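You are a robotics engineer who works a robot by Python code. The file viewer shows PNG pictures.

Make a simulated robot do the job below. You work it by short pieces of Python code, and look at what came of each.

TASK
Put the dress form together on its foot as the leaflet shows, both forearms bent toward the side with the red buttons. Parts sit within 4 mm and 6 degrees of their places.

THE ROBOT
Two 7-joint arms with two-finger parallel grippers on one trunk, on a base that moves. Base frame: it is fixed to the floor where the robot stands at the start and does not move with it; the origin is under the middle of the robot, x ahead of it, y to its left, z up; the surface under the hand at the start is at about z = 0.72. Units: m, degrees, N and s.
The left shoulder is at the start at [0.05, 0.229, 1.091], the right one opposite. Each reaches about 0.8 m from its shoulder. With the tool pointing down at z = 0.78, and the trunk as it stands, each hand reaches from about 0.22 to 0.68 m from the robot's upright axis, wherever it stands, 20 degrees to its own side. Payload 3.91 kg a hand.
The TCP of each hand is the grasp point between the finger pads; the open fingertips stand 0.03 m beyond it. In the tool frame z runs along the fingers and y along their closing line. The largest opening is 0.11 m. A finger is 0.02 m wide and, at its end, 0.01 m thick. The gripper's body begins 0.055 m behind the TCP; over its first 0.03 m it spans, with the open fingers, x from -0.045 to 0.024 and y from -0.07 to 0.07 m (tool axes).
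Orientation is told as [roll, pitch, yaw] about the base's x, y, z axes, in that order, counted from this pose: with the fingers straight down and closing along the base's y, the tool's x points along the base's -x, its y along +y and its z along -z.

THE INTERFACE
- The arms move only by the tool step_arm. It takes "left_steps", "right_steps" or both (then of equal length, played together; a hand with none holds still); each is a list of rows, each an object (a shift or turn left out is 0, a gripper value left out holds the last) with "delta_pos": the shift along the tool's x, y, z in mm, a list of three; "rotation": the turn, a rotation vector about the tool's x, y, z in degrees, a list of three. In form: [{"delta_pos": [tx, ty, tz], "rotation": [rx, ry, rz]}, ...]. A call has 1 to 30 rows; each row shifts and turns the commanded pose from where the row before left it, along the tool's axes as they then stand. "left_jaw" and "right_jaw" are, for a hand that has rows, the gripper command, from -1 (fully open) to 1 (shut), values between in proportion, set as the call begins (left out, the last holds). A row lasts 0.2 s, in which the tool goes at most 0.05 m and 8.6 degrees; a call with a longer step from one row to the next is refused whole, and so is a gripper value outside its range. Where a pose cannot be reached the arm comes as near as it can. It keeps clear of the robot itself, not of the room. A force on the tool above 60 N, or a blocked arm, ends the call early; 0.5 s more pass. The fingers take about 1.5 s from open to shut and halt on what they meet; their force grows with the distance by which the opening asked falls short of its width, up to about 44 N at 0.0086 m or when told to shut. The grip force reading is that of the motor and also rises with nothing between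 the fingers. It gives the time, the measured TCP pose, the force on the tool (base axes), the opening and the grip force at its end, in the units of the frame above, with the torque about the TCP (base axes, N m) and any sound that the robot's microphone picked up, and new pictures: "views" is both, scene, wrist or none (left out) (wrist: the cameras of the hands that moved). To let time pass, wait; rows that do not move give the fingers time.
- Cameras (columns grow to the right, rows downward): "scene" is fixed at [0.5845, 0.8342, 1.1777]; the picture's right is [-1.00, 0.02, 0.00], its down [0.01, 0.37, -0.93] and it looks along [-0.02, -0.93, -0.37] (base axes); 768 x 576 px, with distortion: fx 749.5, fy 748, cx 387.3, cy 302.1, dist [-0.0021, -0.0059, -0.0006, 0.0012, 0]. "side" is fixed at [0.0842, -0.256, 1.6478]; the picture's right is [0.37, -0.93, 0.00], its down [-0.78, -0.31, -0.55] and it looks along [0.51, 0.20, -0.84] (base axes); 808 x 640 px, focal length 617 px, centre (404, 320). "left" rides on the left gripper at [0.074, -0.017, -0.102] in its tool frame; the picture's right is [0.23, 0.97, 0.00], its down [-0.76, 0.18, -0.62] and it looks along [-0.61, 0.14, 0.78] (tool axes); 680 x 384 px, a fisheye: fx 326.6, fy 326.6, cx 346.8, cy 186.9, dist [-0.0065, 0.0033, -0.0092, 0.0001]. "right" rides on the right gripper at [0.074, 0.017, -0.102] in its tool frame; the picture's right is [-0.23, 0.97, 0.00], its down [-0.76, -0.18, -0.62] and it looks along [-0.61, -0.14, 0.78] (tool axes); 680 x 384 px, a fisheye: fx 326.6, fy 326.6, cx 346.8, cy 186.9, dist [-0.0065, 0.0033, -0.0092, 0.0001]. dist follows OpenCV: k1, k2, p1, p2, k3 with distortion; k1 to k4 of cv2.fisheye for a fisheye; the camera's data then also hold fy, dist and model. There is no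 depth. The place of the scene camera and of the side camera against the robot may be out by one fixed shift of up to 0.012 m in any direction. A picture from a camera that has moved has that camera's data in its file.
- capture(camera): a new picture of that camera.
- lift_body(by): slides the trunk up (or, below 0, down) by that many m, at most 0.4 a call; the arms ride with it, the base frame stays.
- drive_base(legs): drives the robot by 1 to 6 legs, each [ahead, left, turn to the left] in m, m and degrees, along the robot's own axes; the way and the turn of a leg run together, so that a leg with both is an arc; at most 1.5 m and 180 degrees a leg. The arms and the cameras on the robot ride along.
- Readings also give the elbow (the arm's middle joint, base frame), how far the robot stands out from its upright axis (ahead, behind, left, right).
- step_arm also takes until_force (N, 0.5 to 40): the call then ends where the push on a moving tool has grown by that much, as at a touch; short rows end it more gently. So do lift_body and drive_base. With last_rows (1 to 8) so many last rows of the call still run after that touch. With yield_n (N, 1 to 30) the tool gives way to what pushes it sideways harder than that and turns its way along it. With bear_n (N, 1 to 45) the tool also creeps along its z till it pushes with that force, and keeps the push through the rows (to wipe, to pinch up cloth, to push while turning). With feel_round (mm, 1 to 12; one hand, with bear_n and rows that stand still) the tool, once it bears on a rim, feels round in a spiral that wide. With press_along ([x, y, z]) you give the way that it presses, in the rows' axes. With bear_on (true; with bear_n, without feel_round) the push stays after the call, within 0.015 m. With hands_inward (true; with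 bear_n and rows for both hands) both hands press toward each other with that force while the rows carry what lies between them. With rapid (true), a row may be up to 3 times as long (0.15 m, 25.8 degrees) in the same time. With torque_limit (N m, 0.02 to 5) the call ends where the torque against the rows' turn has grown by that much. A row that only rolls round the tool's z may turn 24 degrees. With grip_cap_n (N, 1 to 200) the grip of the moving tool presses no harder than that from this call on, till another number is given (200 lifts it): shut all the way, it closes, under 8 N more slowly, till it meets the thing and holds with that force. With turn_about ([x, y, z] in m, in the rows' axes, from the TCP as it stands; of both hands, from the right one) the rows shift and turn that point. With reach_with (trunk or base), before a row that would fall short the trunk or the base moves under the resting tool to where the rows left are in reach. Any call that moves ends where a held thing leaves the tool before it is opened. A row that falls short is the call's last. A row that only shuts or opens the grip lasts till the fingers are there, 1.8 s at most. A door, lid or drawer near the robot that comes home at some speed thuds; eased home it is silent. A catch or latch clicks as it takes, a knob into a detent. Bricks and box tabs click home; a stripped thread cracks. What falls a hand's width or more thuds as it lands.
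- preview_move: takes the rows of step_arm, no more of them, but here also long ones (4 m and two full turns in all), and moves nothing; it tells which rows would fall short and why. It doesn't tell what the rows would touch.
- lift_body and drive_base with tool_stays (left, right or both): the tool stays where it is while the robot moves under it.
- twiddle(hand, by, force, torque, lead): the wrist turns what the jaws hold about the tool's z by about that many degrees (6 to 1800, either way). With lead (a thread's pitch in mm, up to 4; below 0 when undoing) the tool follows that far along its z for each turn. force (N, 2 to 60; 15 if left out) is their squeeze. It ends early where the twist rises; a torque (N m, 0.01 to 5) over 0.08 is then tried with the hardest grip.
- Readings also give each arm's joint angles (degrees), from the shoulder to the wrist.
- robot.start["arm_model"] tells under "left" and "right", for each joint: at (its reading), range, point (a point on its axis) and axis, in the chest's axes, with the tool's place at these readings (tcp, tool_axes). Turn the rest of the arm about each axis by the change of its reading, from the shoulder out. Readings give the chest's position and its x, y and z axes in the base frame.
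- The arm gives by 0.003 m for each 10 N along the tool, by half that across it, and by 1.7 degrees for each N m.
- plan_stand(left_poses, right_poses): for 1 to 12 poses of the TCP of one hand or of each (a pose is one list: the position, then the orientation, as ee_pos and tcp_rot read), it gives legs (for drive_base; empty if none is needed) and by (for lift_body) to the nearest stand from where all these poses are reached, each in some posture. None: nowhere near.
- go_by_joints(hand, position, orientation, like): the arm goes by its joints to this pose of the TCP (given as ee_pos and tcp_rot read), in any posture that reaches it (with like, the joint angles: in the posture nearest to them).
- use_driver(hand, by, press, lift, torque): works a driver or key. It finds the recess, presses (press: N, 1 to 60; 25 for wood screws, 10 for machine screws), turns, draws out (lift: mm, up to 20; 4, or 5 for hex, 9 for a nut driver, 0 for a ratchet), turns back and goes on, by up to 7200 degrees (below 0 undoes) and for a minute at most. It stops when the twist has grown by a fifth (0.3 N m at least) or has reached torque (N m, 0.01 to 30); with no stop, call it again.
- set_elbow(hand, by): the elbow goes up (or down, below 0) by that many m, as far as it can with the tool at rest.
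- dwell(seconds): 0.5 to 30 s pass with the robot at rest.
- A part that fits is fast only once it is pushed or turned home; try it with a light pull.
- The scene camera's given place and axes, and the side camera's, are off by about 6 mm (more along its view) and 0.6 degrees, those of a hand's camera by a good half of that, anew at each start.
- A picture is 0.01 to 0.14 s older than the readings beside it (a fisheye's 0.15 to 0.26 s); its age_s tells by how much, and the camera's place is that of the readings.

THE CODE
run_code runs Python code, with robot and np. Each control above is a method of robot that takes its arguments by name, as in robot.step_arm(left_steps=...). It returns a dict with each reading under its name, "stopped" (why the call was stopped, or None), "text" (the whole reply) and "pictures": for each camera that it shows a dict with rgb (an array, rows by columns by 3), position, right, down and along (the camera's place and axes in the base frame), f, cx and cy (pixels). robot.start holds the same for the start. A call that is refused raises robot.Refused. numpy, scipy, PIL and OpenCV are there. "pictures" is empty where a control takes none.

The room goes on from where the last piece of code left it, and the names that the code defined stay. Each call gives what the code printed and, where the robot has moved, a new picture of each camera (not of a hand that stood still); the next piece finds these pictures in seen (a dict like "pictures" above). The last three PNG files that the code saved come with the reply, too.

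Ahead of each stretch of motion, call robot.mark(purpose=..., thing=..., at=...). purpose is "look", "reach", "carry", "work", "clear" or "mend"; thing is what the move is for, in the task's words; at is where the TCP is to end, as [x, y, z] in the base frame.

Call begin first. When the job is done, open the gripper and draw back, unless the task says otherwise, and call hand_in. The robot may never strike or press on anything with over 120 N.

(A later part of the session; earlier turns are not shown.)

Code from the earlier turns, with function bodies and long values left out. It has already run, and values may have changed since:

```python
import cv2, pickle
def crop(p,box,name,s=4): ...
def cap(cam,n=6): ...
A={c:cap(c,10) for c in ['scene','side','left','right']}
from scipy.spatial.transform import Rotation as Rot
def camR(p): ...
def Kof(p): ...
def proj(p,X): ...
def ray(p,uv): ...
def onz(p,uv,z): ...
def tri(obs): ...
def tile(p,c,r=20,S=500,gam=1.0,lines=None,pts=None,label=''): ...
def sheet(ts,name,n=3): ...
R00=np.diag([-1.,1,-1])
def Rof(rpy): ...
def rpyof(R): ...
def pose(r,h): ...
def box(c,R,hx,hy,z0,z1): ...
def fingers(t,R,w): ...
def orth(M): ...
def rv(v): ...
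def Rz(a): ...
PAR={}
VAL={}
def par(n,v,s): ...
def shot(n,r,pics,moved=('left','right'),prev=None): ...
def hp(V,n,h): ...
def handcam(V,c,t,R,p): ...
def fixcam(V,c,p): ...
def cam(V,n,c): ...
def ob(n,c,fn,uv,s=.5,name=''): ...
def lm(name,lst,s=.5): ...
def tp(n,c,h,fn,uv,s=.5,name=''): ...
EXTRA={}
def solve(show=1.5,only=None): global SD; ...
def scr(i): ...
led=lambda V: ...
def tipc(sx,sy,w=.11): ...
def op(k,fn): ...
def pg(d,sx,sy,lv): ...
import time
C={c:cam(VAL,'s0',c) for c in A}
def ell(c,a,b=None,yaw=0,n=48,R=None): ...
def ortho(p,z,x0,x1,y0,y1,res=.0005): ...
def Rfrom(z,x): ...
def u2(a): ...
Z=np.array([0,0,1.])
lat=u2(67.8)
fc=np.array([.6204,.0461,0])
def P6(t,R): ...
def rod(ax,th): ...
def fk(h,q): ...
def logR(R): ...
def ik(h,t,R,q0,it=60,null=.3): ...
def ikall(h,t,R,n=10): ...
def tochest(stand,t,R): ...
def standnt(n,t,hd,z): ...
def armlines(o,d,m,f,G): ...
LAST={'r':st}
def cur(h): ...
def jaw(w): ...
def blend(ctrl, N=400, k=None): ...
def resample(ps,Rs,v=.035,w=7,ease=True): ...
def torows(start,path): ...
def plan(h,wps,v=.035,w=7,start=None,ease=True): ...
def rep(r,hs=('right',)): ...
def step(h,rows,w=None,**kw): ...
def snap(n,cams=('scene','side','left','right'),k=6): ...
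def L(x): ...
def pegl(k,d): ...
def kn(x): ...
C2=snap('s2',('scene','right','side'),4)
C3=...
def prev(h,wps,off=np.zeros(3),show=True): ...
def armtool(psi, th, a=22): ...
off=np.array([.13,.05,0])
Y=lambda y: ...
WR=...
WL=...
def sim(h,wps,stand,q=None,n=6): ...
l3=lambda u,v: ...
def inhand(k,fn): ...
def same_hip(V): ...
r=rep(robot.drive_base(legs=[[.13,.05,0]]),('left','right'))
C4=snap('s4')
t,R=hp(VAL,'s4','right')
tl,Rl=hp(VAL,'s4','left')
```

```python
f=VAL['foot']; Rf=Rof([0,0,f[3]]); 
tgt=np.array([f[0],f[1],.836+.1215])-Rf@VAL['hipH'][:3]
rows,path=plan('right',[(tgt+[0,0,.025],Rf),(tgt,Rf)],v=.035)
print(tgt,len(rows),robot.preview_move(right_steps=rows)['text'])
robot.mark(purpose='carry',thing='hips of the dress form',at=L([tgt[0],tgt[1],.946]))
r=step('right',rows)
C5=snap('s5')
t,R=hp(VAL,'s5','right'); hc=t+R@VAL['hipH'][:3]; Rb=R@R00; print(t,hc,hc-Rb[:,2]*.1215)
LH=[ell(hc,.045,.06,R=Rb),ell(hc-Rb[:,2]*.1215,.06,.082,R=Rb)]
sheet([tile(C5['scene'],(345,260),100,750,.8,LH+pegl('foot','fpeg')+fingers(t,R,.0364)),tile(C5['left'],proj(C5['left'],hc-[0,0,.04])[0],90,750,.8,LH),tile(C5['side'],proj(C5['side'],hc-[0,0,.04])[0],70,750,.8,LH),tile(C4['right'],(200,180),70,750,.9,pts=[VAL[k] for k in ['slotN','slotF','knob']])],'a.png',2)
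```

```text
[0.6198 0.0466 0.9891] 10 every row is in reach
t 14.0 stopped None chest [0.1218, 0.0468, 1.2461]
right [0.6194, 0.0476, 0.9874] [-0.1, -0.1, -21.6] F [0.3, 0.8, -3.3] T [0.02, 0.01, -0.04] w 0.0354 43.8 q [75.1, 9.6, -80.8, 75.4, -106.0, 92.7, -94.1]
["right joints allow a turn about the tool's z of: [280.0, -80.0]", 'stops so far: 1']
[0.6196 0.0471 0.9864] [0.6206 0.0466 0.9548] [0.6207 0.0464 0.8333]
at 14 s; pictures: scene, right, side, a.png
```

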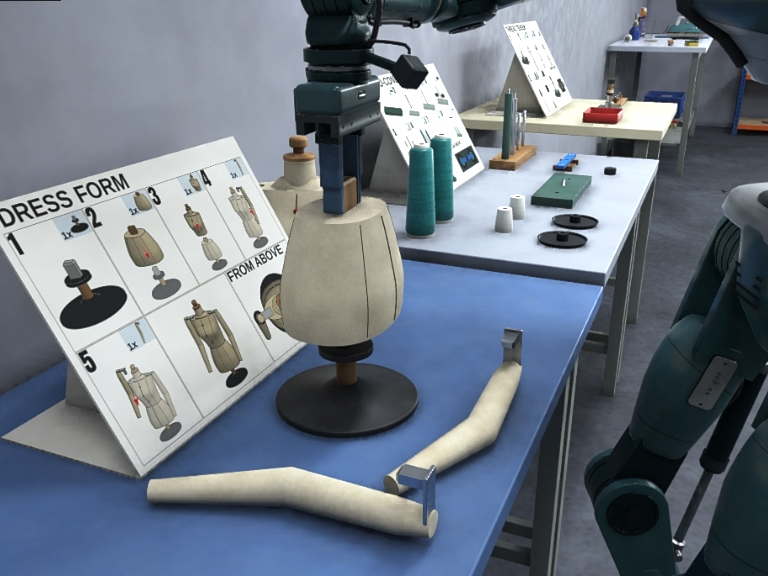

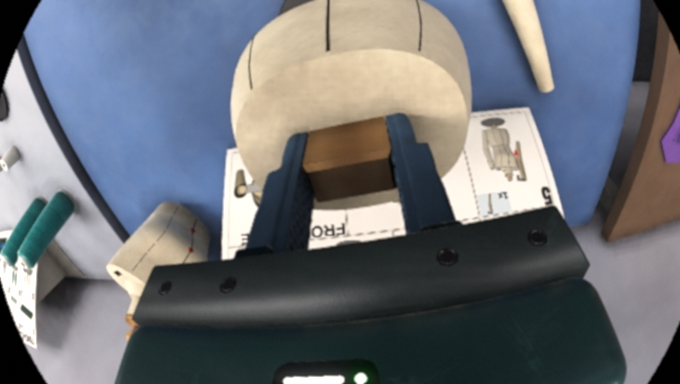

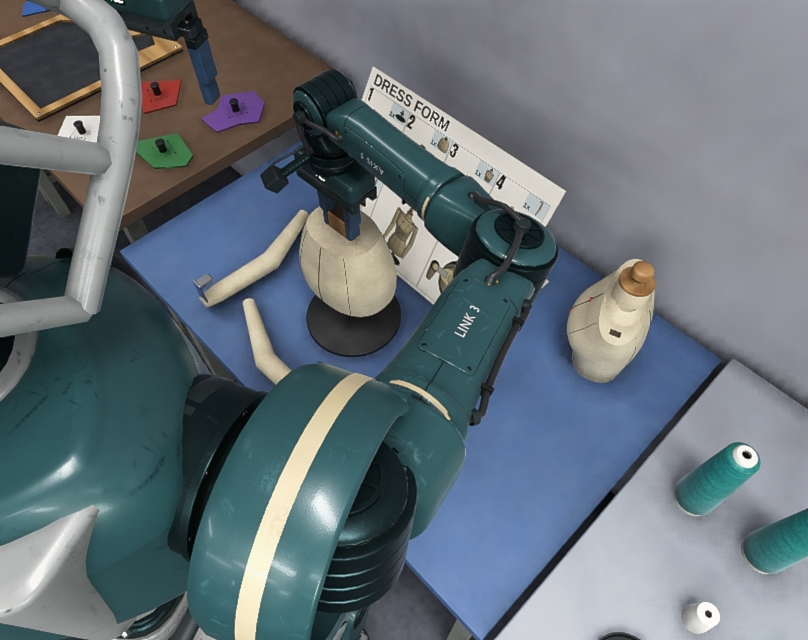

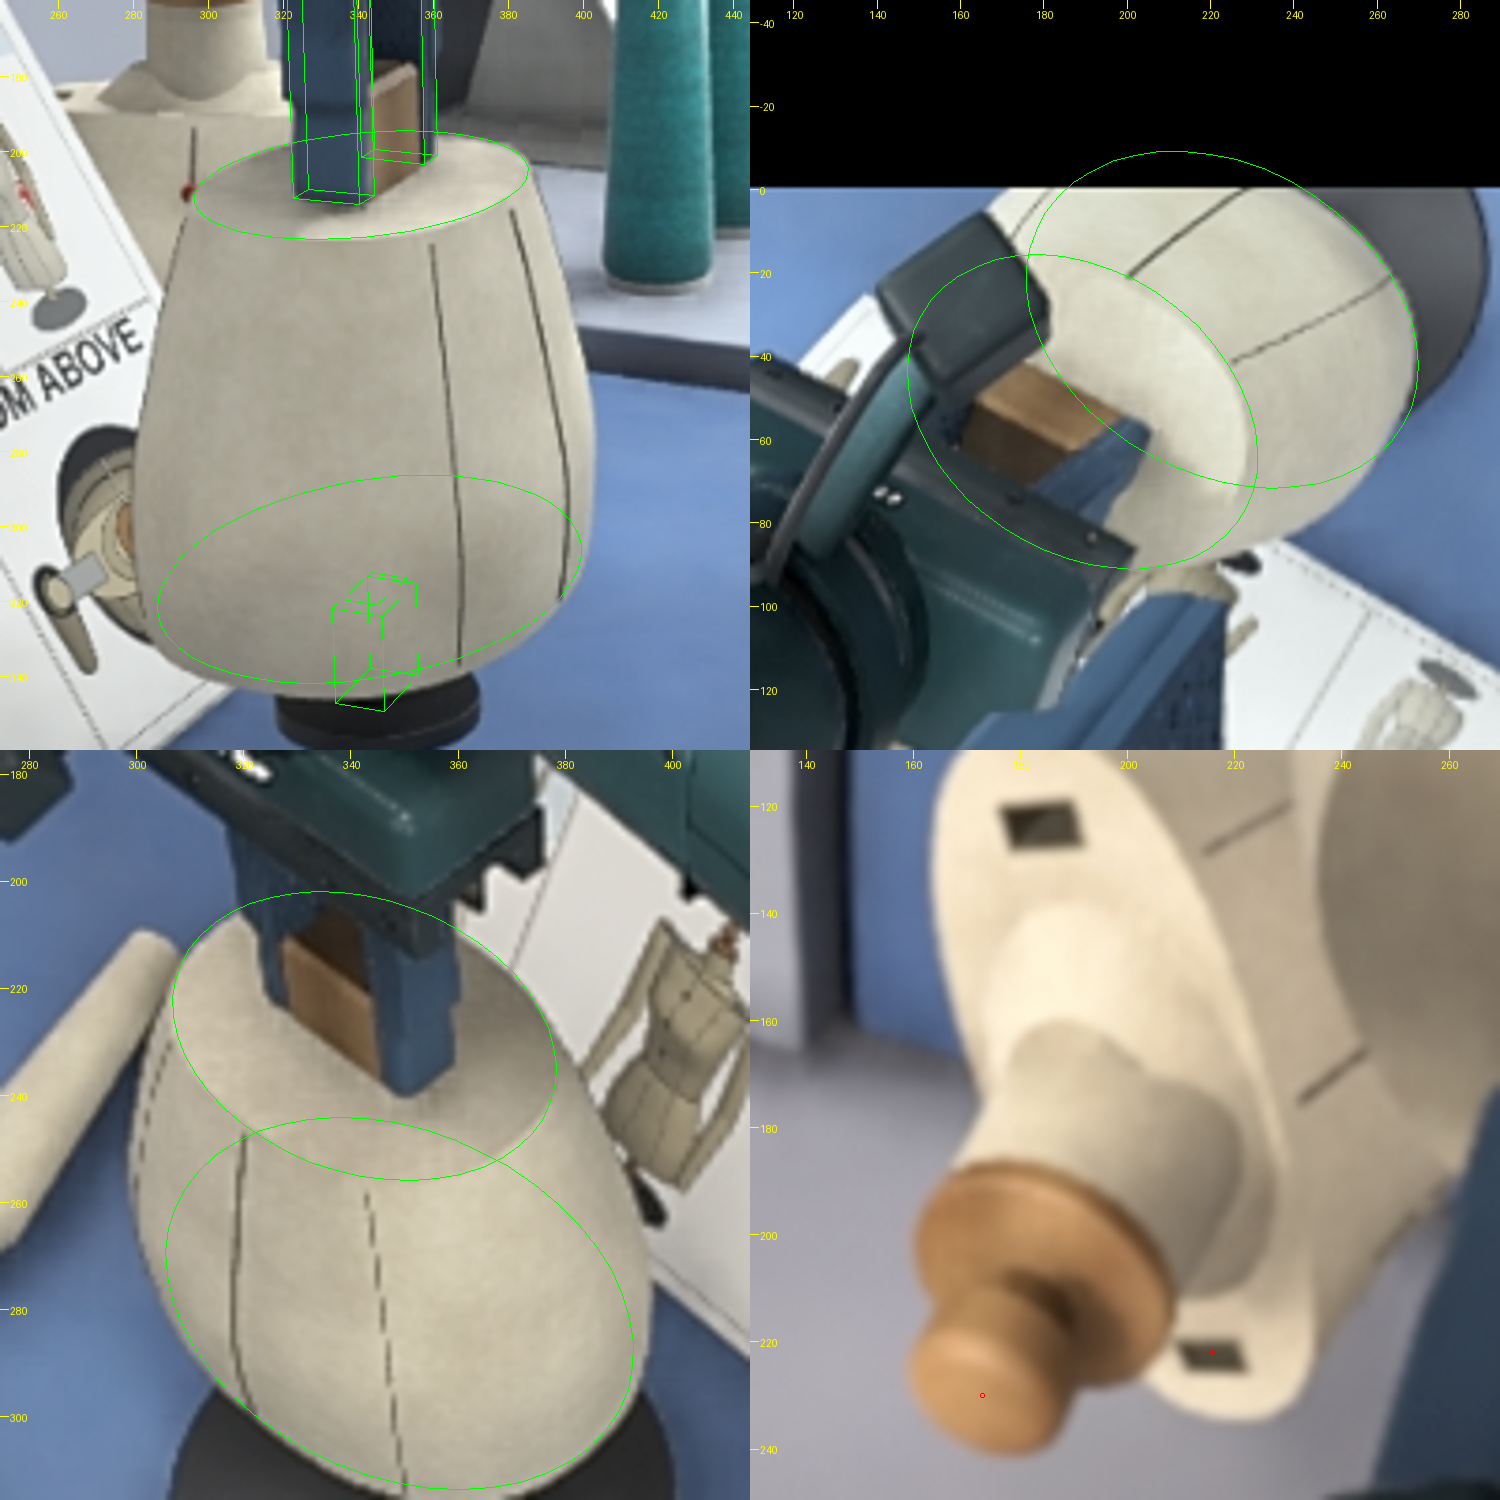

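```python
r=step('right',[{'delta_pos':[0,0,5]}]*9,until_force=8)
C6=snap('s6',k=4)
t,R=hp(VAL,'s6','right'); hc=t+R@VAL['hipH'][:3]; Rb=R@R00; print(t,hc,hc-Rb[:,2]*.1215)
```

```text
t 16.5 stopped stopped in row 9 (right hand): the force on the tool changed by as much as was asked; the commanded pose now lies on the row's line, as far along as the tool got chest [0.1216, 0.0468, 1.246]
right [0.619, 0.0468, 0.9515] [-0.1, 0.1, -22.1] F [-0.9, 0.6, -2.3] T [0.0, 0.12, -0.02] w 0.0354 43.8 q [72.2, 9.1, -82.9, 73.1, -108.0, 88.9, -94.8]
["right joints allow a turn about the tool's z of: [290.0, -70.0]", 'stops so far: 1', "stopped in row 9 (right hand): the force on the tool changed by as much as was asked; the commanded pose now lies on the row's line, as far along as the tool got"]
[0.6199 0.0471 0.9509] [0.6208 0.0465 0.9193] [0.6207 0.0464 0.7978]
at 16 s; pictures: scene, right, side
```

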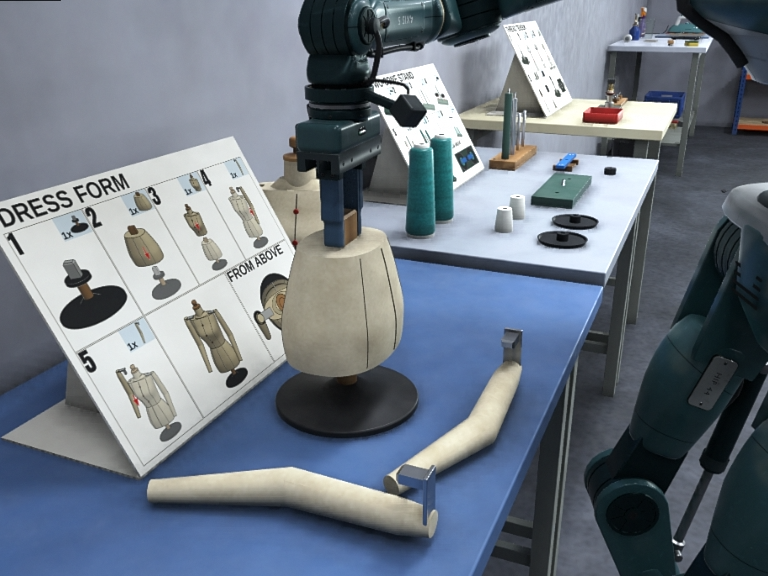

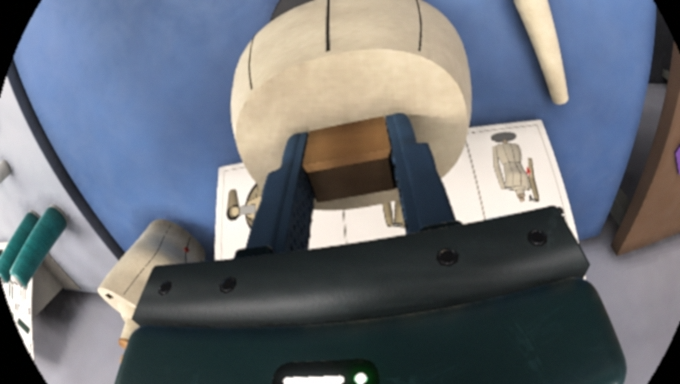

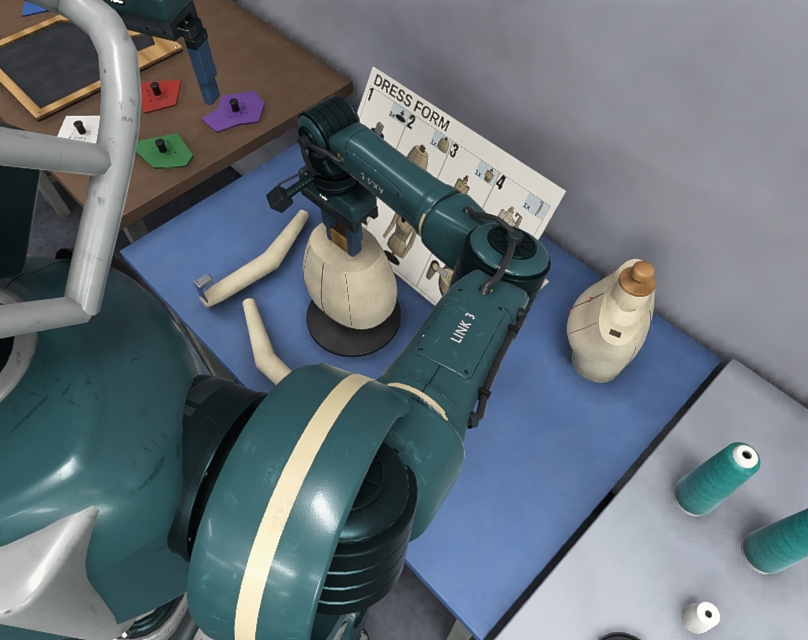

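```python
robot.mark(purpose='work',thing='hips of the dress form',at=[.6198,.0466,.947])
r=step('right',[{}]*4,bear_n=20)
C7=snap('s7',k=4)
t,R=hp(VAL,'s7','right'); hc=t+R@VAL['hipH'][:3]; Rb=R@R00; print(t,hc,hc-Rb[:,2]*.1215)
sheet([tile(C6['scene'],(345,330),115,750,.8),tile(C7['scene'],(345,330),115,750,.8),tile(C6['right'],(352,160),70,750,.9),tile(C7['right'],(352,160),70,750,.9)],'a.png',2)
def shift(p,q,b):
    g=lambda x:cv2.cvtColor(x['rgb'],cv2.COLOR_RGB2GRAY).astype(np.float32)
    x0,y0,x1,y1=b; T=g(p)[y0:y1,x0:x1]; m=cv2.matchTemplate(g(q),T,cv2.TM_CCOEFF_NORMED); _,_,_,l=cv2.minMaxLoc(m)
    W=np.float32([[1,0,l[0]],[0,1,l[1]]]); c,W=cv2.findTransformECC(T,g(q),W,cv2.MOTION_TRANSLATION,(3,50,1e-5),None,1); return W[:,2]-[x0,y0],c
print(shift(C6['scene'],C7['scene'],(300,215,390,260)),shift(C['scene'],C7['scene'],(270,395,425,445)))
```

```text
t 17.4 stopped None chest [0.1209, 0.0474, 1.2459]
right [0.6191, 0.0468, 0.9514] [-0.2, 0.2, -22.1] F [-2.8, -2.1, 19.1] T [-0.16, 0.34, 0.0] w 0.0354 44.0 q [72.2, 8.9, -82.9, 72.4, -107.9, 88.8, -95.2]
['left_mean force: [-0.27, 0.03, -0.31]', 'right_mean force: [-1.2, -1.73, 11.62]', "right joints allow a turn about the tool's z of: [290.0, -70.0]", 'stops so far: 1']
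[0.62   0.0471 0.9508] [0.6209 0.0466 0.9192] [0.6206 0.0464 0.7977]
(array([-0.1924,  0.0479]), 0.9985984325828524) (array([ 0.0148, -0.0316]), 0.8971588324038514)
at 17 s; pictures: scene, side, a.png
```

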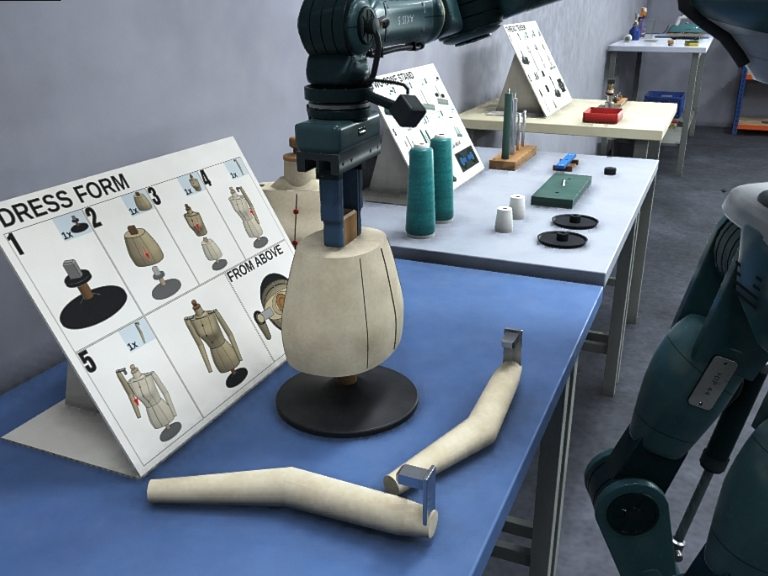

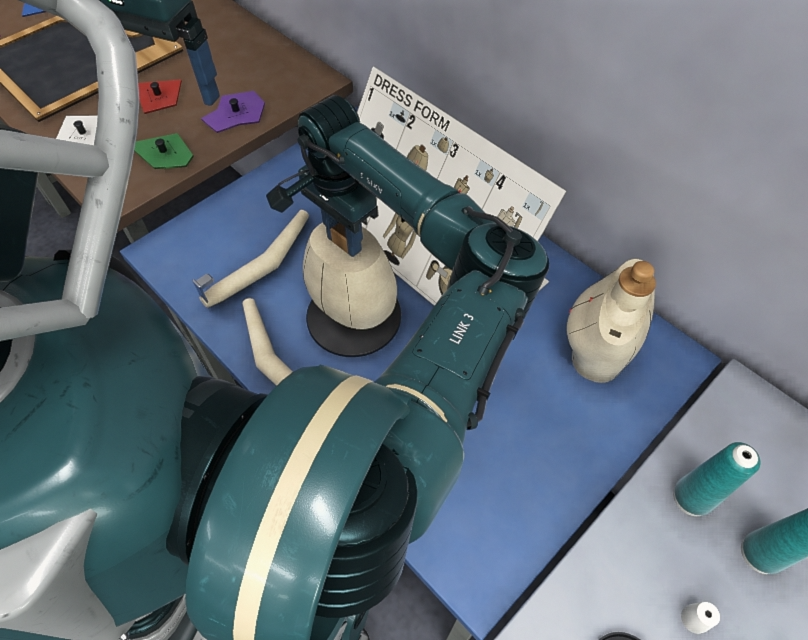

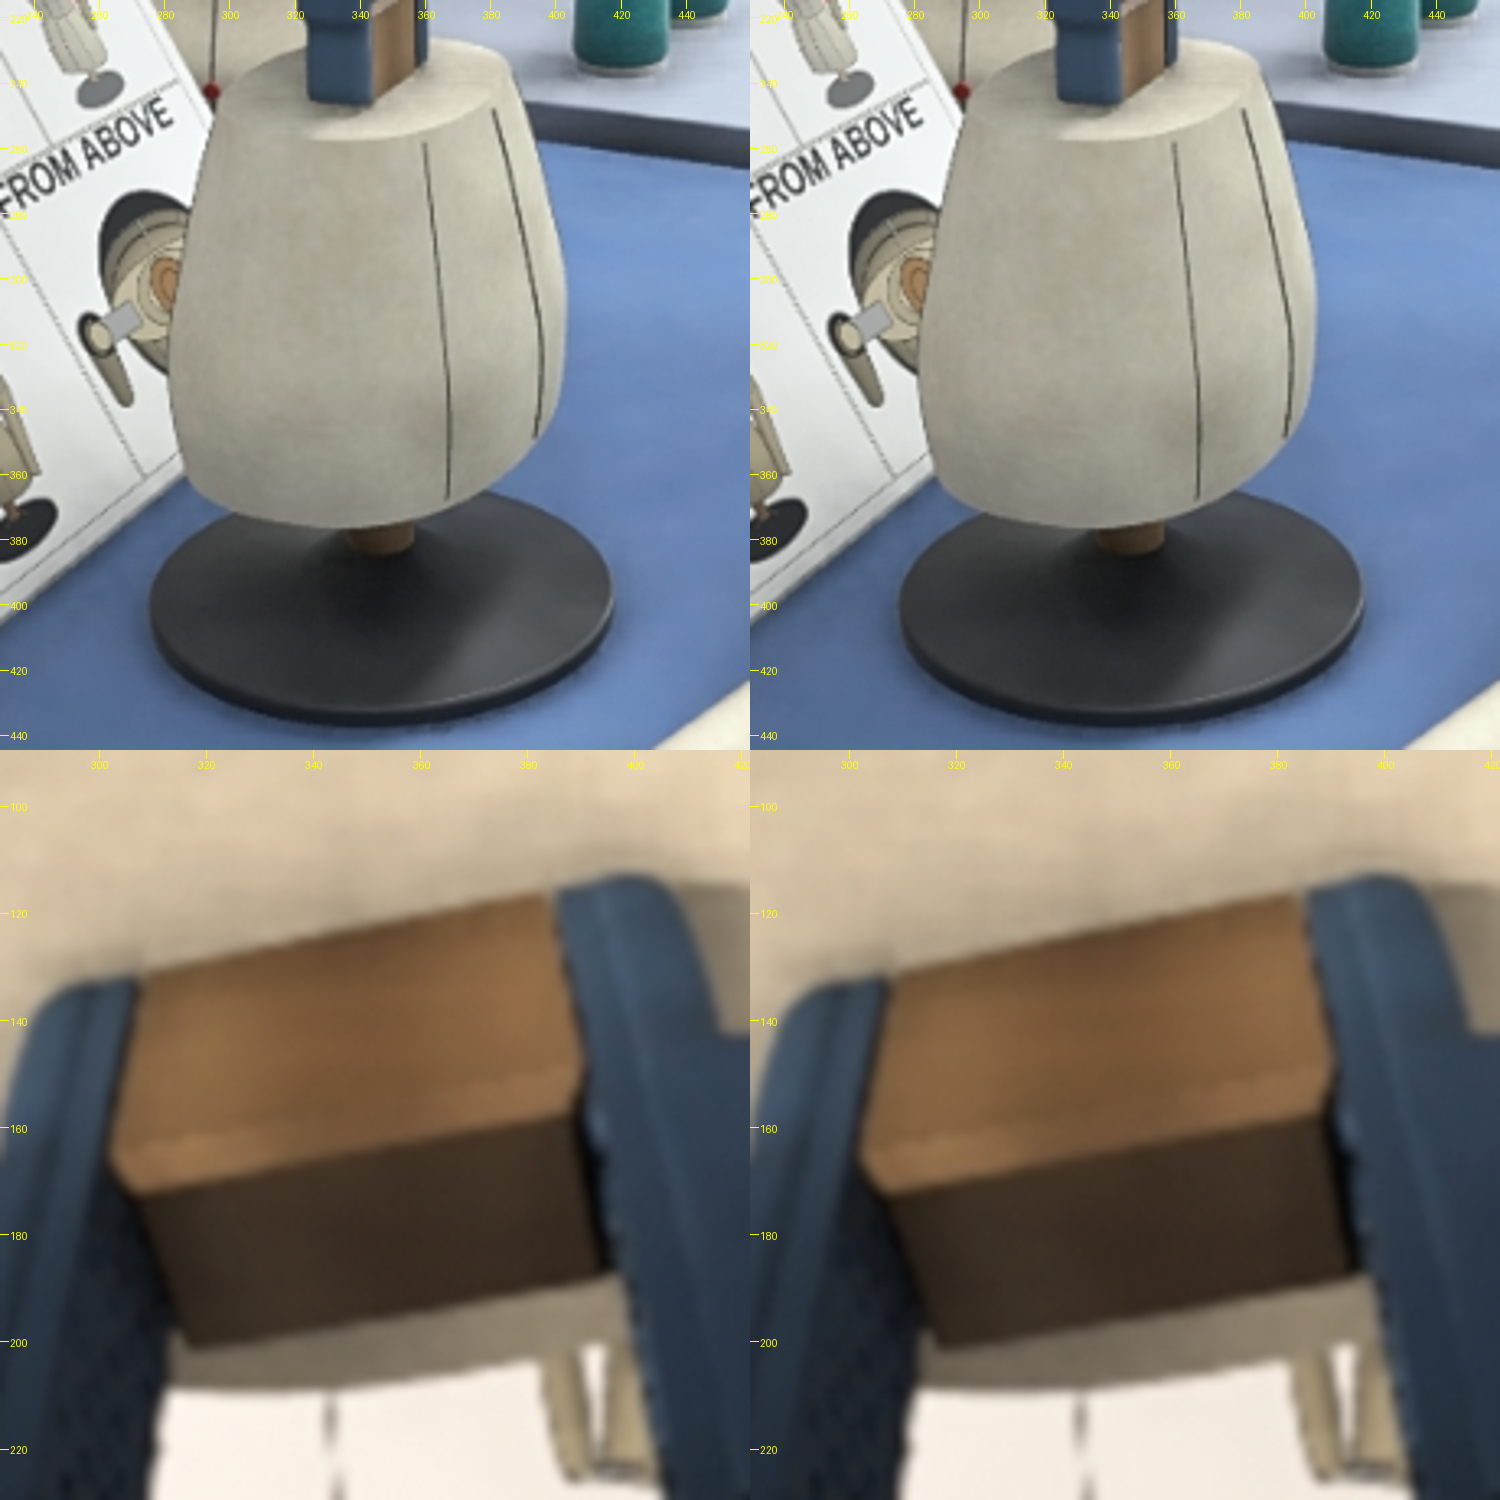

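```python
from scipy.ndimage import map_coordinates, gaussian_filter1d
def findedges(p,X,Xd,rad=3,thr=4):
    q=proj(p,X); tg=proj(p,Xd)-q; tg/=np.linalg.norm(tg,axis=1)[:,None]; nr=np.c_[-tg[:,1],tg[:,0]]
    s=np.arange(-rad-1,rad+1.01,.1); im=p['rgb'].astype(float); out=[];ok=[]
    for a,n_,t_ in zip(q,nr,tg):
        pr=0
        for o in (-1,0,1):
            pts=a+s[:,None]*n_+o*t_; pr=pr+np.array([map_coordinates(im[...,k],[pts[:,1],pts[:,0]],order=1,mode='nearest') for k in range(3)])/3
        g=np.linalg.norm(gaussian_filter1d(pr,5,axis=1,order=1,mode='nearest'),axis=0)*10; g[np.abs(s)>rad]=0; i=g.argmax()
        out.append(a+s[i]*n_); ok.append(g[i]>thr and abs(s[i])<rad-.15)
    return np.array(out),nr,np.array(ok)
EDG={}
def edge(name,n,c,fn,ts,rad=3,s=.6,thr=4):
    ts=np.array(ts,float); p=cam(VAL,n,c); e,nr,ok=findedges(p,fn(VAL,ts),fn(VAL,ts+1e-3),rad,thr); ts,e,nr=ts[ok],e[ok],nr[ok]
    EDG[name]=(n,c,e)
    if len(ts): EXTRA[name]=lambda V:((proj(cam(V,n,c),fn(V,ts))-e)*nr).sum(1)/s
    else: EXTRA.pop(name,None)
def ellf(cf):
    def fn(V,ts):
        c,a,b,R=cf(V); t=np.radians(ts); return np.array(c)+np.c_[a*np.cos(t),b*np.sin(t),0*t]@R.T
    return fn
par('tz',[.7215],.005);par('fd',[.085,.006,.032],.003);par('hd',[.045,.06,.06,.082],.004);par('hip1',[.6208,.0463,.917,-22],[.002,.002,.005,1])
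I3=np.eye(3)
fbot=ellf(lambda V:([*V['foot'][:2],V['tz'][0]],V['fd'][0],V['fd'][0],I3)); ftop=ellf(lambda V:([*V['foot'][:2],V['tz'][0]+V['fd'][1]],V['fd'][0],V['fd'][0],I3))
fcol=ellf(lambda V:(V['foot'][:3],V['fd'][2],V['fd'][2],I3))
htop=lambda k:ellf(lambda V:(V[k][:3],V['hd'][0],V['hd'][1],Rz(V[k][3])))
hbot=lambda k:ellf(lambda V:(V[k][:3]-Z*(V['hip0'][2]-V['tz'][0]),V['hd'][2],V['hd'][3],Rz(V[k][3])))
ls=np.linspace
def addedges():
    edge('fb_sc','s0','scene',fbot,ls(10,170,10));edge('ft_sc','s0','scene',ftop,[195,210,225,240,305,320,335,350])
    edge('fb_sd','s1','side',fbot,ls(135,285,8));edge('ft_sd','s1','side',ftop,[-45,-25,-5,10,70,85,100])
    edge('fb_l','s3','left',fbot,ls(80,230,8));edge('ft_l','s3','left',ftop,ls(-100,50,8))
    edge('fc_sc','s0','scene',fcol,[185,200,215,230,320,335,350],2)
    edge('ht0_sc','s0','scene',htop('hip0'),ls(20,160,7),2);edge('ht0_r','s1','right',htop('hip0'),[-30,-15,0,15,30,140,160,180,200,220],4,1,2)
    edge('hb0_sc','s0','scene',hbot('hip0'),ls(20,150,8))
    edge('ht1_sc','s6','scene',htop('hip1'),[120,135,150,165,180,240,255,0,15],3);edge('hb1_sc','s6','scene',hbot('hip1'),ls(40,175,10),4)
addedges()
lm('slotN',[('s4','right',(183.9,123.6))]);lm('slotF',[('s4','right',(215.8,222.7))]);lm('knob',[('s4','right',(173,230.5))],1)
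for uv,sx in [((557.3,46.3),-1)]: ob('s4','right',op('foot',pg('fpeg',sx,-1,0)),uv,.8)
EXTRA['hip1']=lambda V:(V['hip1'][:2]-V['foot'][:2])/.0006
def inh(V):
    t,R=hp(V,'s6','right'); return (t+R@V['hipH'][:3]-V['hip1'][:3])/.0002
EXTRA['hip1b']=inh
t0=time.time();solve();addedges();solve();print(time.time()-t0)
for k in ['tz','fd','hd','hip0','hip1','hipH','foot','tip','knob','slotN','slotF','s2_right','s6_right']: print(k,VAL[k],SD[k])
print('gap',VAL['hip1'][2]-(VAL['hip0'][2]-VAL['tz'][0])-VAL['foot'][2])
for k in EDG: print(k,(EXTRA[k](VAL)*.6).round(1) if k in EXTRA else None)
```

```text
cost 193.6336476873188 n 401
 res s1 right fpeg-1-10 [ 0.1 -1.3]
 res s1 scene righttip [-0.4 -1.7]
 res s3 right righthpegH-1-12 [ 1.  -1.5]
cost 155.98528955851734 n 405
 res s0 scene righttip-1-1 [0.9 0.2]
 res s1 right fpeg-1-10 [-0.  -1.4]
 res s1 scene righttip [-0.4 -1.7]
 res s3 right righthpegH-1-12 [ 0.9 -1.5]
6.697890520095825
tz [0.7194] [0.0015]
fd [0.0844 0.0067 0.031 ] [0.0003 0.0007 0.0005]
hd [0.0446 0.0606 0.0623 0.0861] [0.0003 0.0008 0.0006 0.0011]
hip0 [ 0.484  -0.26    0.8429  7.6102] [0.0005 0.0005 0.0013 0.4476]
hip1 [  0.621    0.0464   0.9184 -21.7874] [0.0006 0.0005 0.0013 0.8501]
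hipH [-0.0013 -0.0001  0.0322  0.0209  0.158  -0.0692] [0.0005 0.0002 0.0013 0.1889 0.3686 0.2688]
foot [  0.621    0.0463   0.7934 -21.7442] [0.0006 0.0005 0.0014 0.8759]
tip [0.0097 0.0299 0.0008] [0.0002 0.0012 0.0003]
knob [ 0.7058 -0.3798  0.9563] [0.0012 0.0012 0.0017]
slotN [ 0.6404 -0.3745  0.8779] [0.0008 0.0009 0.0016]
slotF [ 0.7718 -0.3856  0.8784] [0.0015 0.0016 0.0019]
s2_right [-0.0006 -0.0006 -0.001  -0.0033  0.0036 -0.0002] [0.0005 0.0007 0.0006 0.08   0.0799 0.08  ]
s6_right [-0.     -0.     -0.0003 -0.0004  0.0001 -0.    ] [0.0005 0.0005 0.0005 0.0799 0.0799 0.08  ]
gap 0.0014775389664241079
fb_sc [-0.1 -0.3  0.1  0.2  0.  -0.2  0.1 -0.1 -0.4  1.1]
ft_sc [ 0.1  0.  -0.1 -0.2 -0.1 -0.1  0.1  0.1]
fb_sd [-0.3 -0.1  0.   0.2  0.1  0.2 -0.1 -0.1]
ft_sd [ 0.1  0.1  0.1 -0.   0.1  0.1 -0. ]
fb_l [-0.2  0.3 -0.  -0.  -0.1 -0.2 -0.3 -0.3]
ft_l [-0.2  0.2  0.2  0.  -0.1 -0.1  0.1  0.1]
fc_sc [-0.3 -0.1  0.2  0.2  0.3  0.1 -0.1]
ht0_sc [-0.2 -0.4  0.3  0.7  0.2  0.1 -0. ]
ht0_r [-0.1  0.6  1.   0.5 -0.2 -0.6  0.8 -0.6  0.4 -0.3]
hb0_sc [ 2.7 -0.9  0.  -0.  -0.4 -0.5  0. ]
ht1_sc [ 0.2 -0.2 -0.2  0.3 -2.3 -0.3  0.3 -0.2 -0.2]
hb1_sc [-0.5 -0.4  0.5  0.9  0.7 -0.6 -1.1 -0.8  0.1  1.5]
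at 17 s; pictures: none, as the robot has not moved
```

```python
t,R=cur('right'); k=VAL['knob']; Rk=Y(-55)
pre=[{'delta_pos':[0,0,-3]},{'delta_pos':[0,0,-3]}]
rows,path=plan('right',[(t+[0,0,.085],R),([k[0]-.01,k[1],1.045],Rk),([k[0],k[1],.982],Rk)],v=.04)
print(len(rows),robot.preview_move(right_steps=pre+rows)['text']); print(np.array([p[0] for p in path]))
robot.mark(purpose='clear',thing='hips of the dress form',at=L(t))
r=step('right',pre,w=.062)
t,R=cur('right')
if r['right_width']>.05:
    rows,path=plan('right',[([t[0],t[1],1.0],R),([t[0]+.005,t[1]-.03,1.03],R),([k[0]-.005,k[1]+.02,1.035],Rk),([k[0],k[1],1.01],Rk),([k[0],k[1],.982],Rk)],v=.04)
    print(np.array([p[0] for p in path]))
    robot.mark(purpose='reach',thing='torso of the dress form',at=L([k[0],k[1],.964]))
    r=step('right',rows)
    C8=snap('s8')
    kc=lambda z,r_:ell([k[0],k[1],z],r_)
    sheet([tile(C8['right'],(350,110),110,750,.9,[kc(.9563,.012),kc(.953,.015),kc(.942,.015),kc(.925,.026)],pts=[VAL[x] for x in ['slotN','slotF','knob','but1','but2']]),tile(C8['scene'],(298,140),35,750,.7,fingers(*hp(VAL,'s8','right'),.0635)),
    tile(C8['scene'],(342,230),30,750,.8,pegl('hip1','hpeg')),tile(C8['left'],proj(C8['left'],VAL['hip1'][:3]+[0,0,.015])[0],30,750,.8,pegl('hip1','hpeg'))],'a.png',2)
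```

```text
15 every row is in reach
[[ 0.6194  0.045   0.9662]
 [ 0.6218  0.032   0.9906]
 [ 0.6271  0.0023  1.0122]
 [ 0.6333 -0.0323  1.025 ]
 [ 0.6398 -0.0682  1.0327]
 [ 0.6463 -0.1047  1.0374]
 [ 0.6529 -0.1414  1.0399]
 [ 0.6596 -0.1782  1.0409]
 [ 0.6663 -0.215   1.0408]
 [ 0.6733 -0.2517  1.0392]
 [ 0.6805 -0.2882  1.0357]
 [ 0.6882 -0.3241  1.0288]
 [ 0.6965 -0.3579  1.0155]
 [ 0.7029 -0.3767  0.9962]
 [ 0.7058 -0.3798  0.982 ]]
t 18.0 stopped None chest [0.1217, 0.0464, 1.2447]
right [0.6201, 0.0475, 0.9505] [-0.1, 0.1, -22.1] F [-0.8, -0.3, 4.3] T [0.16, -0.07, 0.0] w 0.0621 0.0 q [72.2, 9.0, -83.0, 72.7, -107.9, 88.7, -95.0]
["right joints allow a turn about the tool's z of: [290.0, -70.0]", 'stops so far: 1']
[[ 0.6202  0.0471  0.9662]
 [ 0.6209  0.0427  0.9954]
 [ 0.6255  0.0171  1.0211]
 [ 0.633  -0.0211  1.0264]
 [ 0.6406 -0.0597  1.0292]
 [ 0.6483 -0.0982  1.0309]
 [ 0.6561 -0.1368  1.0319]
 [ 0.6638 -0.1754  1.0326]
 [ 0.6715 -0.214   1.0329]
 [ 0.6793 -0.2526  1.0328]
 [ 0.6871 -0.2912  1.0322]
 [ 0.6949 -0.3298  1.0304]
 [ 0.7028 -0.3677  1.0241]
 [ 0.7055 -0.3788  0.9977]
 [ 0.7058 -0.3798  0.982 ]]
t 21.4 stopped None chest [0.1219, 0.0461, 1.2449]
right [0.7072, -0.379, 0.9777] [0.3, 0.0, -54.9] F [0.5, -0.2, 0.0] T [-0.03, 0.0, 0.01] w 0.0621 0.1 q [75.5, 42.9, -75.1, 47.2, -101.0, 86.1, -121.8]
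["right joints allow a turn about the tool's z of: [290.0, -50.0]", 'stops so far: 1']
at 21 s; pictures: scene, right, side, a.png
```

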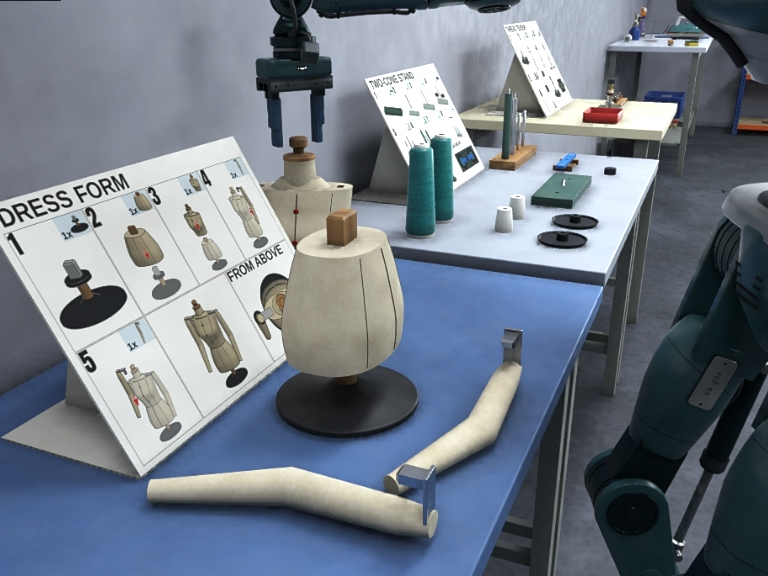

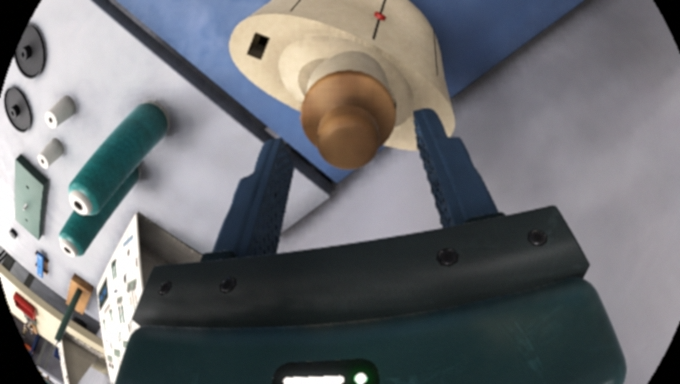

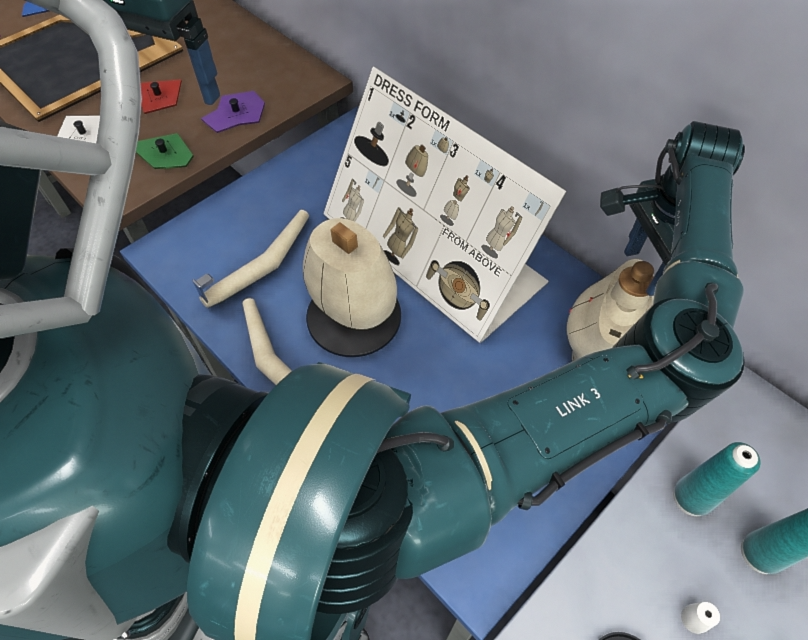

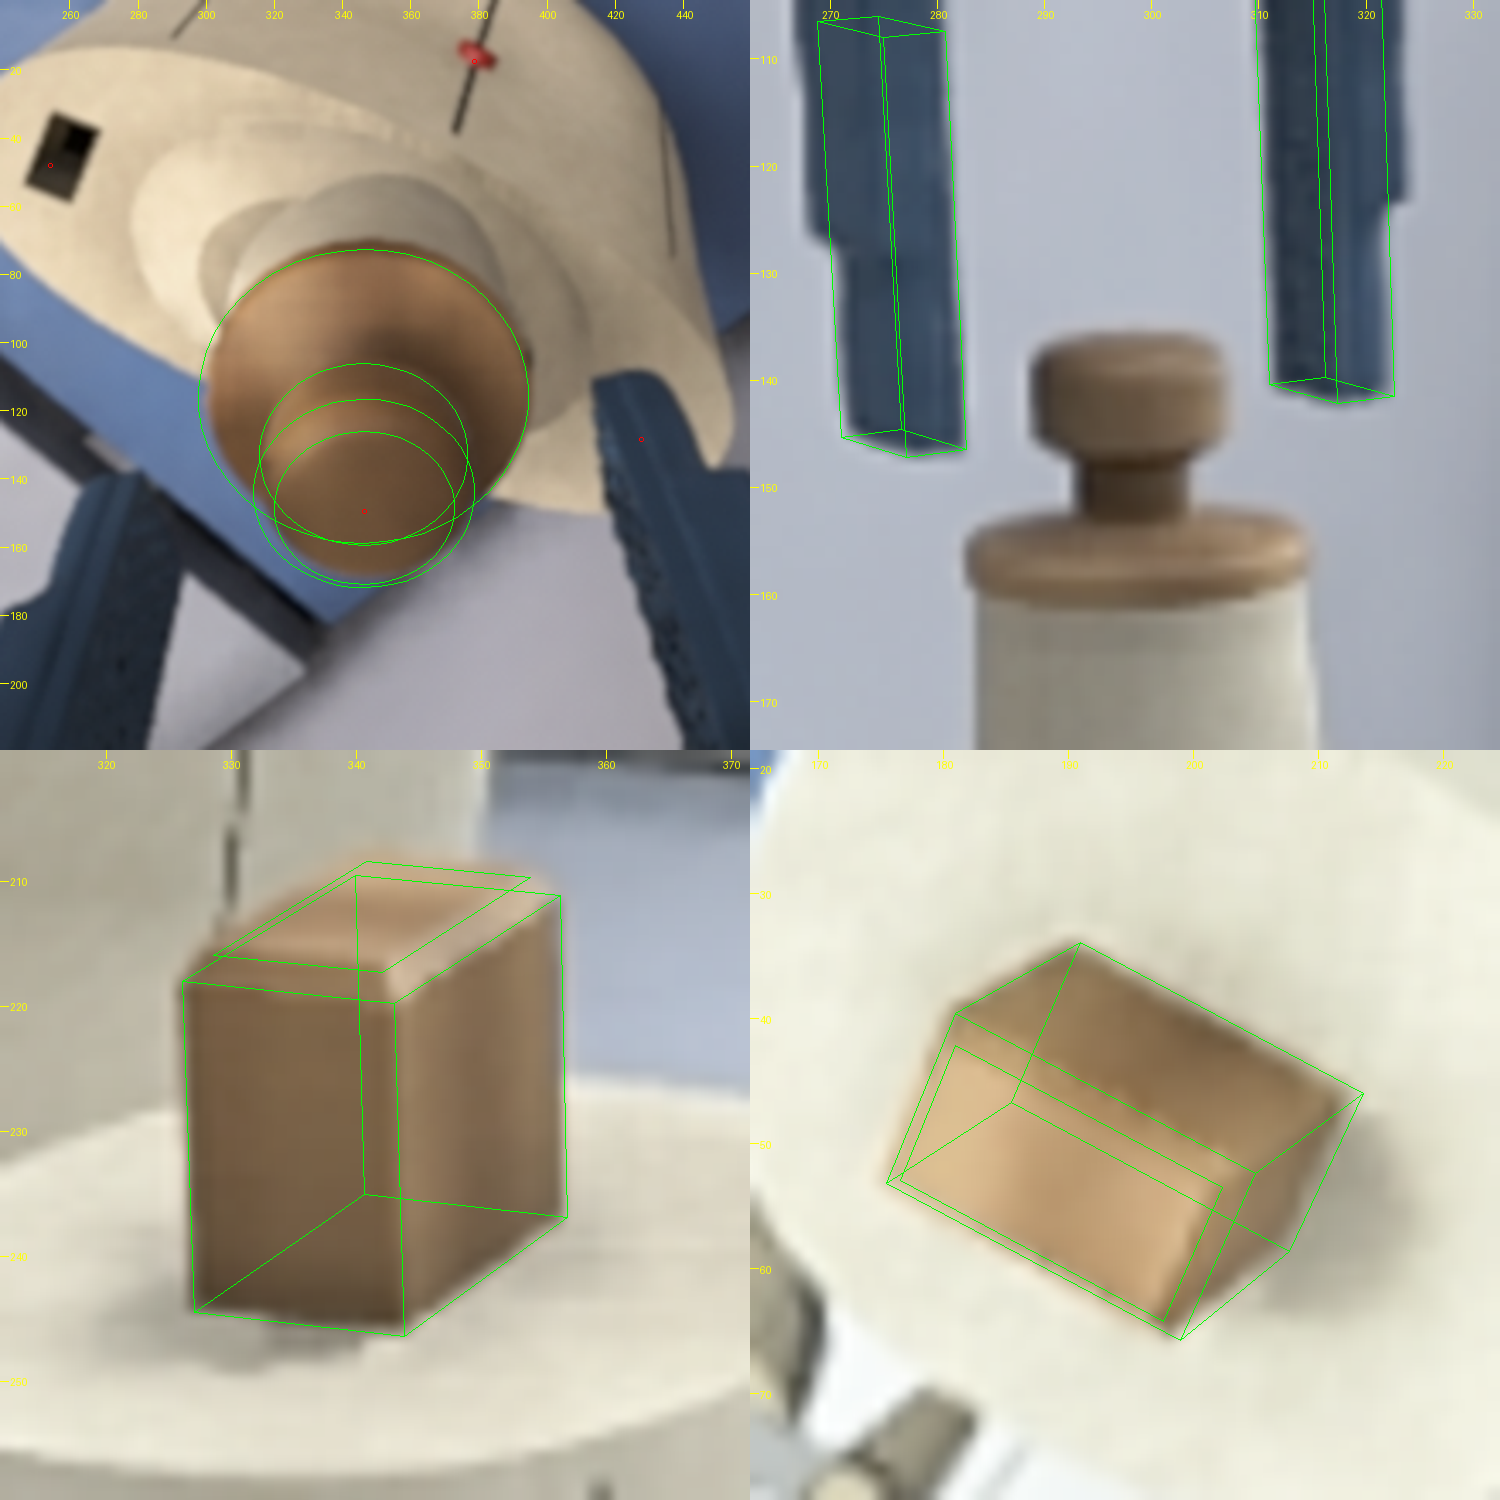

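```python
lm('slotN',[('s8','right',(257.8,45.6))],.7);lm('but1',[('s8','right',(379.5,15.7))],1)
for c,sx,sy,lv,uv in [('scene',1,1,0,(326.8,244.5)),('scene',-1,1,0,(343.8,246.2)),('scene',-1,-1,0,(356.6,236.8)),('scene',1,1,1,(326,218)),('scene',-1,-1,1,(356.2,211)),
  ('left',-1,-1,0,(190.5,33.7)),('left',-1,1,0,(212.6,45.7)),('left',1,1,1,(198.3,65.7)),('left',1,-1,1,(175.2,53.2)),('left',-1,-1,1,(180.5,39.3))]:
    ob('s8',c,op('hip1',pg('hpeg',sx,sy,lv)),uv,.6,f'hpeg1{sx}{sy}{lv}')
# torso: centre of shoulder plane, yaw = heading of the figure's front
par('tor0',[.706,-.38,.878,85.2],[.005,.005,.005,3]); par('td',[.0657,.0465,.026,.0783,.0085,.0053],[.002,.003,.002,.003,.002,.002])
EXTRA['tor0']=lambda V:np.r_[op('tor0',lambda V:[0,V['td'][0],0])(V)-V['slotN'],op('tor0',lambda V:[0,-V['td'][0],0])(V)-V['slotF'],op('tor0',lambda V:[0,0,V['td'][3]])(V)-V['knob'],
   (V['but1']-V['tor0'][:3])@u2(V['tor0'][3]+90),(V['but2']-V['tor0'][:3])@u2(V['tor0'][3]+90)]/.0002
slc=lambda side,sx,sy:(lambda V:[sx*V['td'][4],side*(V['td'][0]+sy*V['td'][5]),0])
for sx,sy,uv in [(1,1,(255,32.2)),(1,-1,(269.3,37.4)),(-1,-1,(260.4,59.2)),(-1,1,(246.5,53.6))]: ob('s8','right',op('tor0',slc(1,sx,sy)),uv,.7,'slotc')
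capf=lambda k:ellf(lambda V:(V[k][:3]+Z*V['td'][1],V['td'][2],V['td'][2],I3))
tp('s8','scene','right',tipc(1,1,.0621),(282.6,146.6),.7,'tip');tp('s8','scene','right',tipc(-1,-1,.0621),(311,140.6),.7,'tip')
solve(2)
edge('cap8','s8','right',capf('tor0'),[20,35,50,200,215,230],4,1);edge('cap4','s4','right',capf('tor0'),[20,45,70,90,260,275,290],3,.8)
solve(2)
for k in ['hip1','tor0','td','knob','s8_right','right_t','tip']: print(k,VAL[k],SD[k])
t,R=hp(VAL,'s8','right'); print(t,R.T@(VAL['knob']-t),rpyof(R))
C8={c:cam(VAL,'s8',c) for c in A}; k=VAL['knob']
sheet([tile(C8['right'],(350,110),70,750,.9,[kc(k[2],.012),kc(k[2]-.003,.0147),kc(k[2]-.0135,.0147),capf('tor0')(VAL,ls(0,360,60))],pts=[VAL[x] for x in ['slotN','slotF','knob','but1','but2']]),tile(C8['right'],(65,180),75,750,1,pts=[VAL[x] for x in ['cone1','cone2','spool1','spool2']])],'a.png',2)
```

```text
cost 172.10585168033347 n 452
cost 188.39718452066444 n 463
hip1 [  0.621    0.0464   0.9184 -21.6395] [0.0005 0.0005 0.0013 0.5802]
tor0 [ 0.7065 -0.3791  0.8777 84.9875] [0.0005 0.0006 0.0014 0.253 ]
td [0.0654 0.0493 0.0257 0.0782 0.008  0.005 ] [0.0003 0.0009 0.0003 0.0009 0.0002 0.0002]
knob [ 0.7064 -0.3791  0.9559] [0.0006 0.0006 0.0015]
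s8_right [-0.0004 -0.0006  0.0005 -0.0254  0.0449  0.0229] [0.0005 0.0005 0.0005 0.0789 0.0779 0.0787]
right_t [ 0.0037 -0.0008 -0.0033] [0.0005 0.0002 0.0012]
tip [0.0097 0.03   0.0008] [0.0002 0.0012 0.0002]
[ 0.7072 -0.3804  0.9772] [0.0014 0.     0.0212] [  0.2877  -0.017  -54.8764]
at 21 s; pictures: a.png
```

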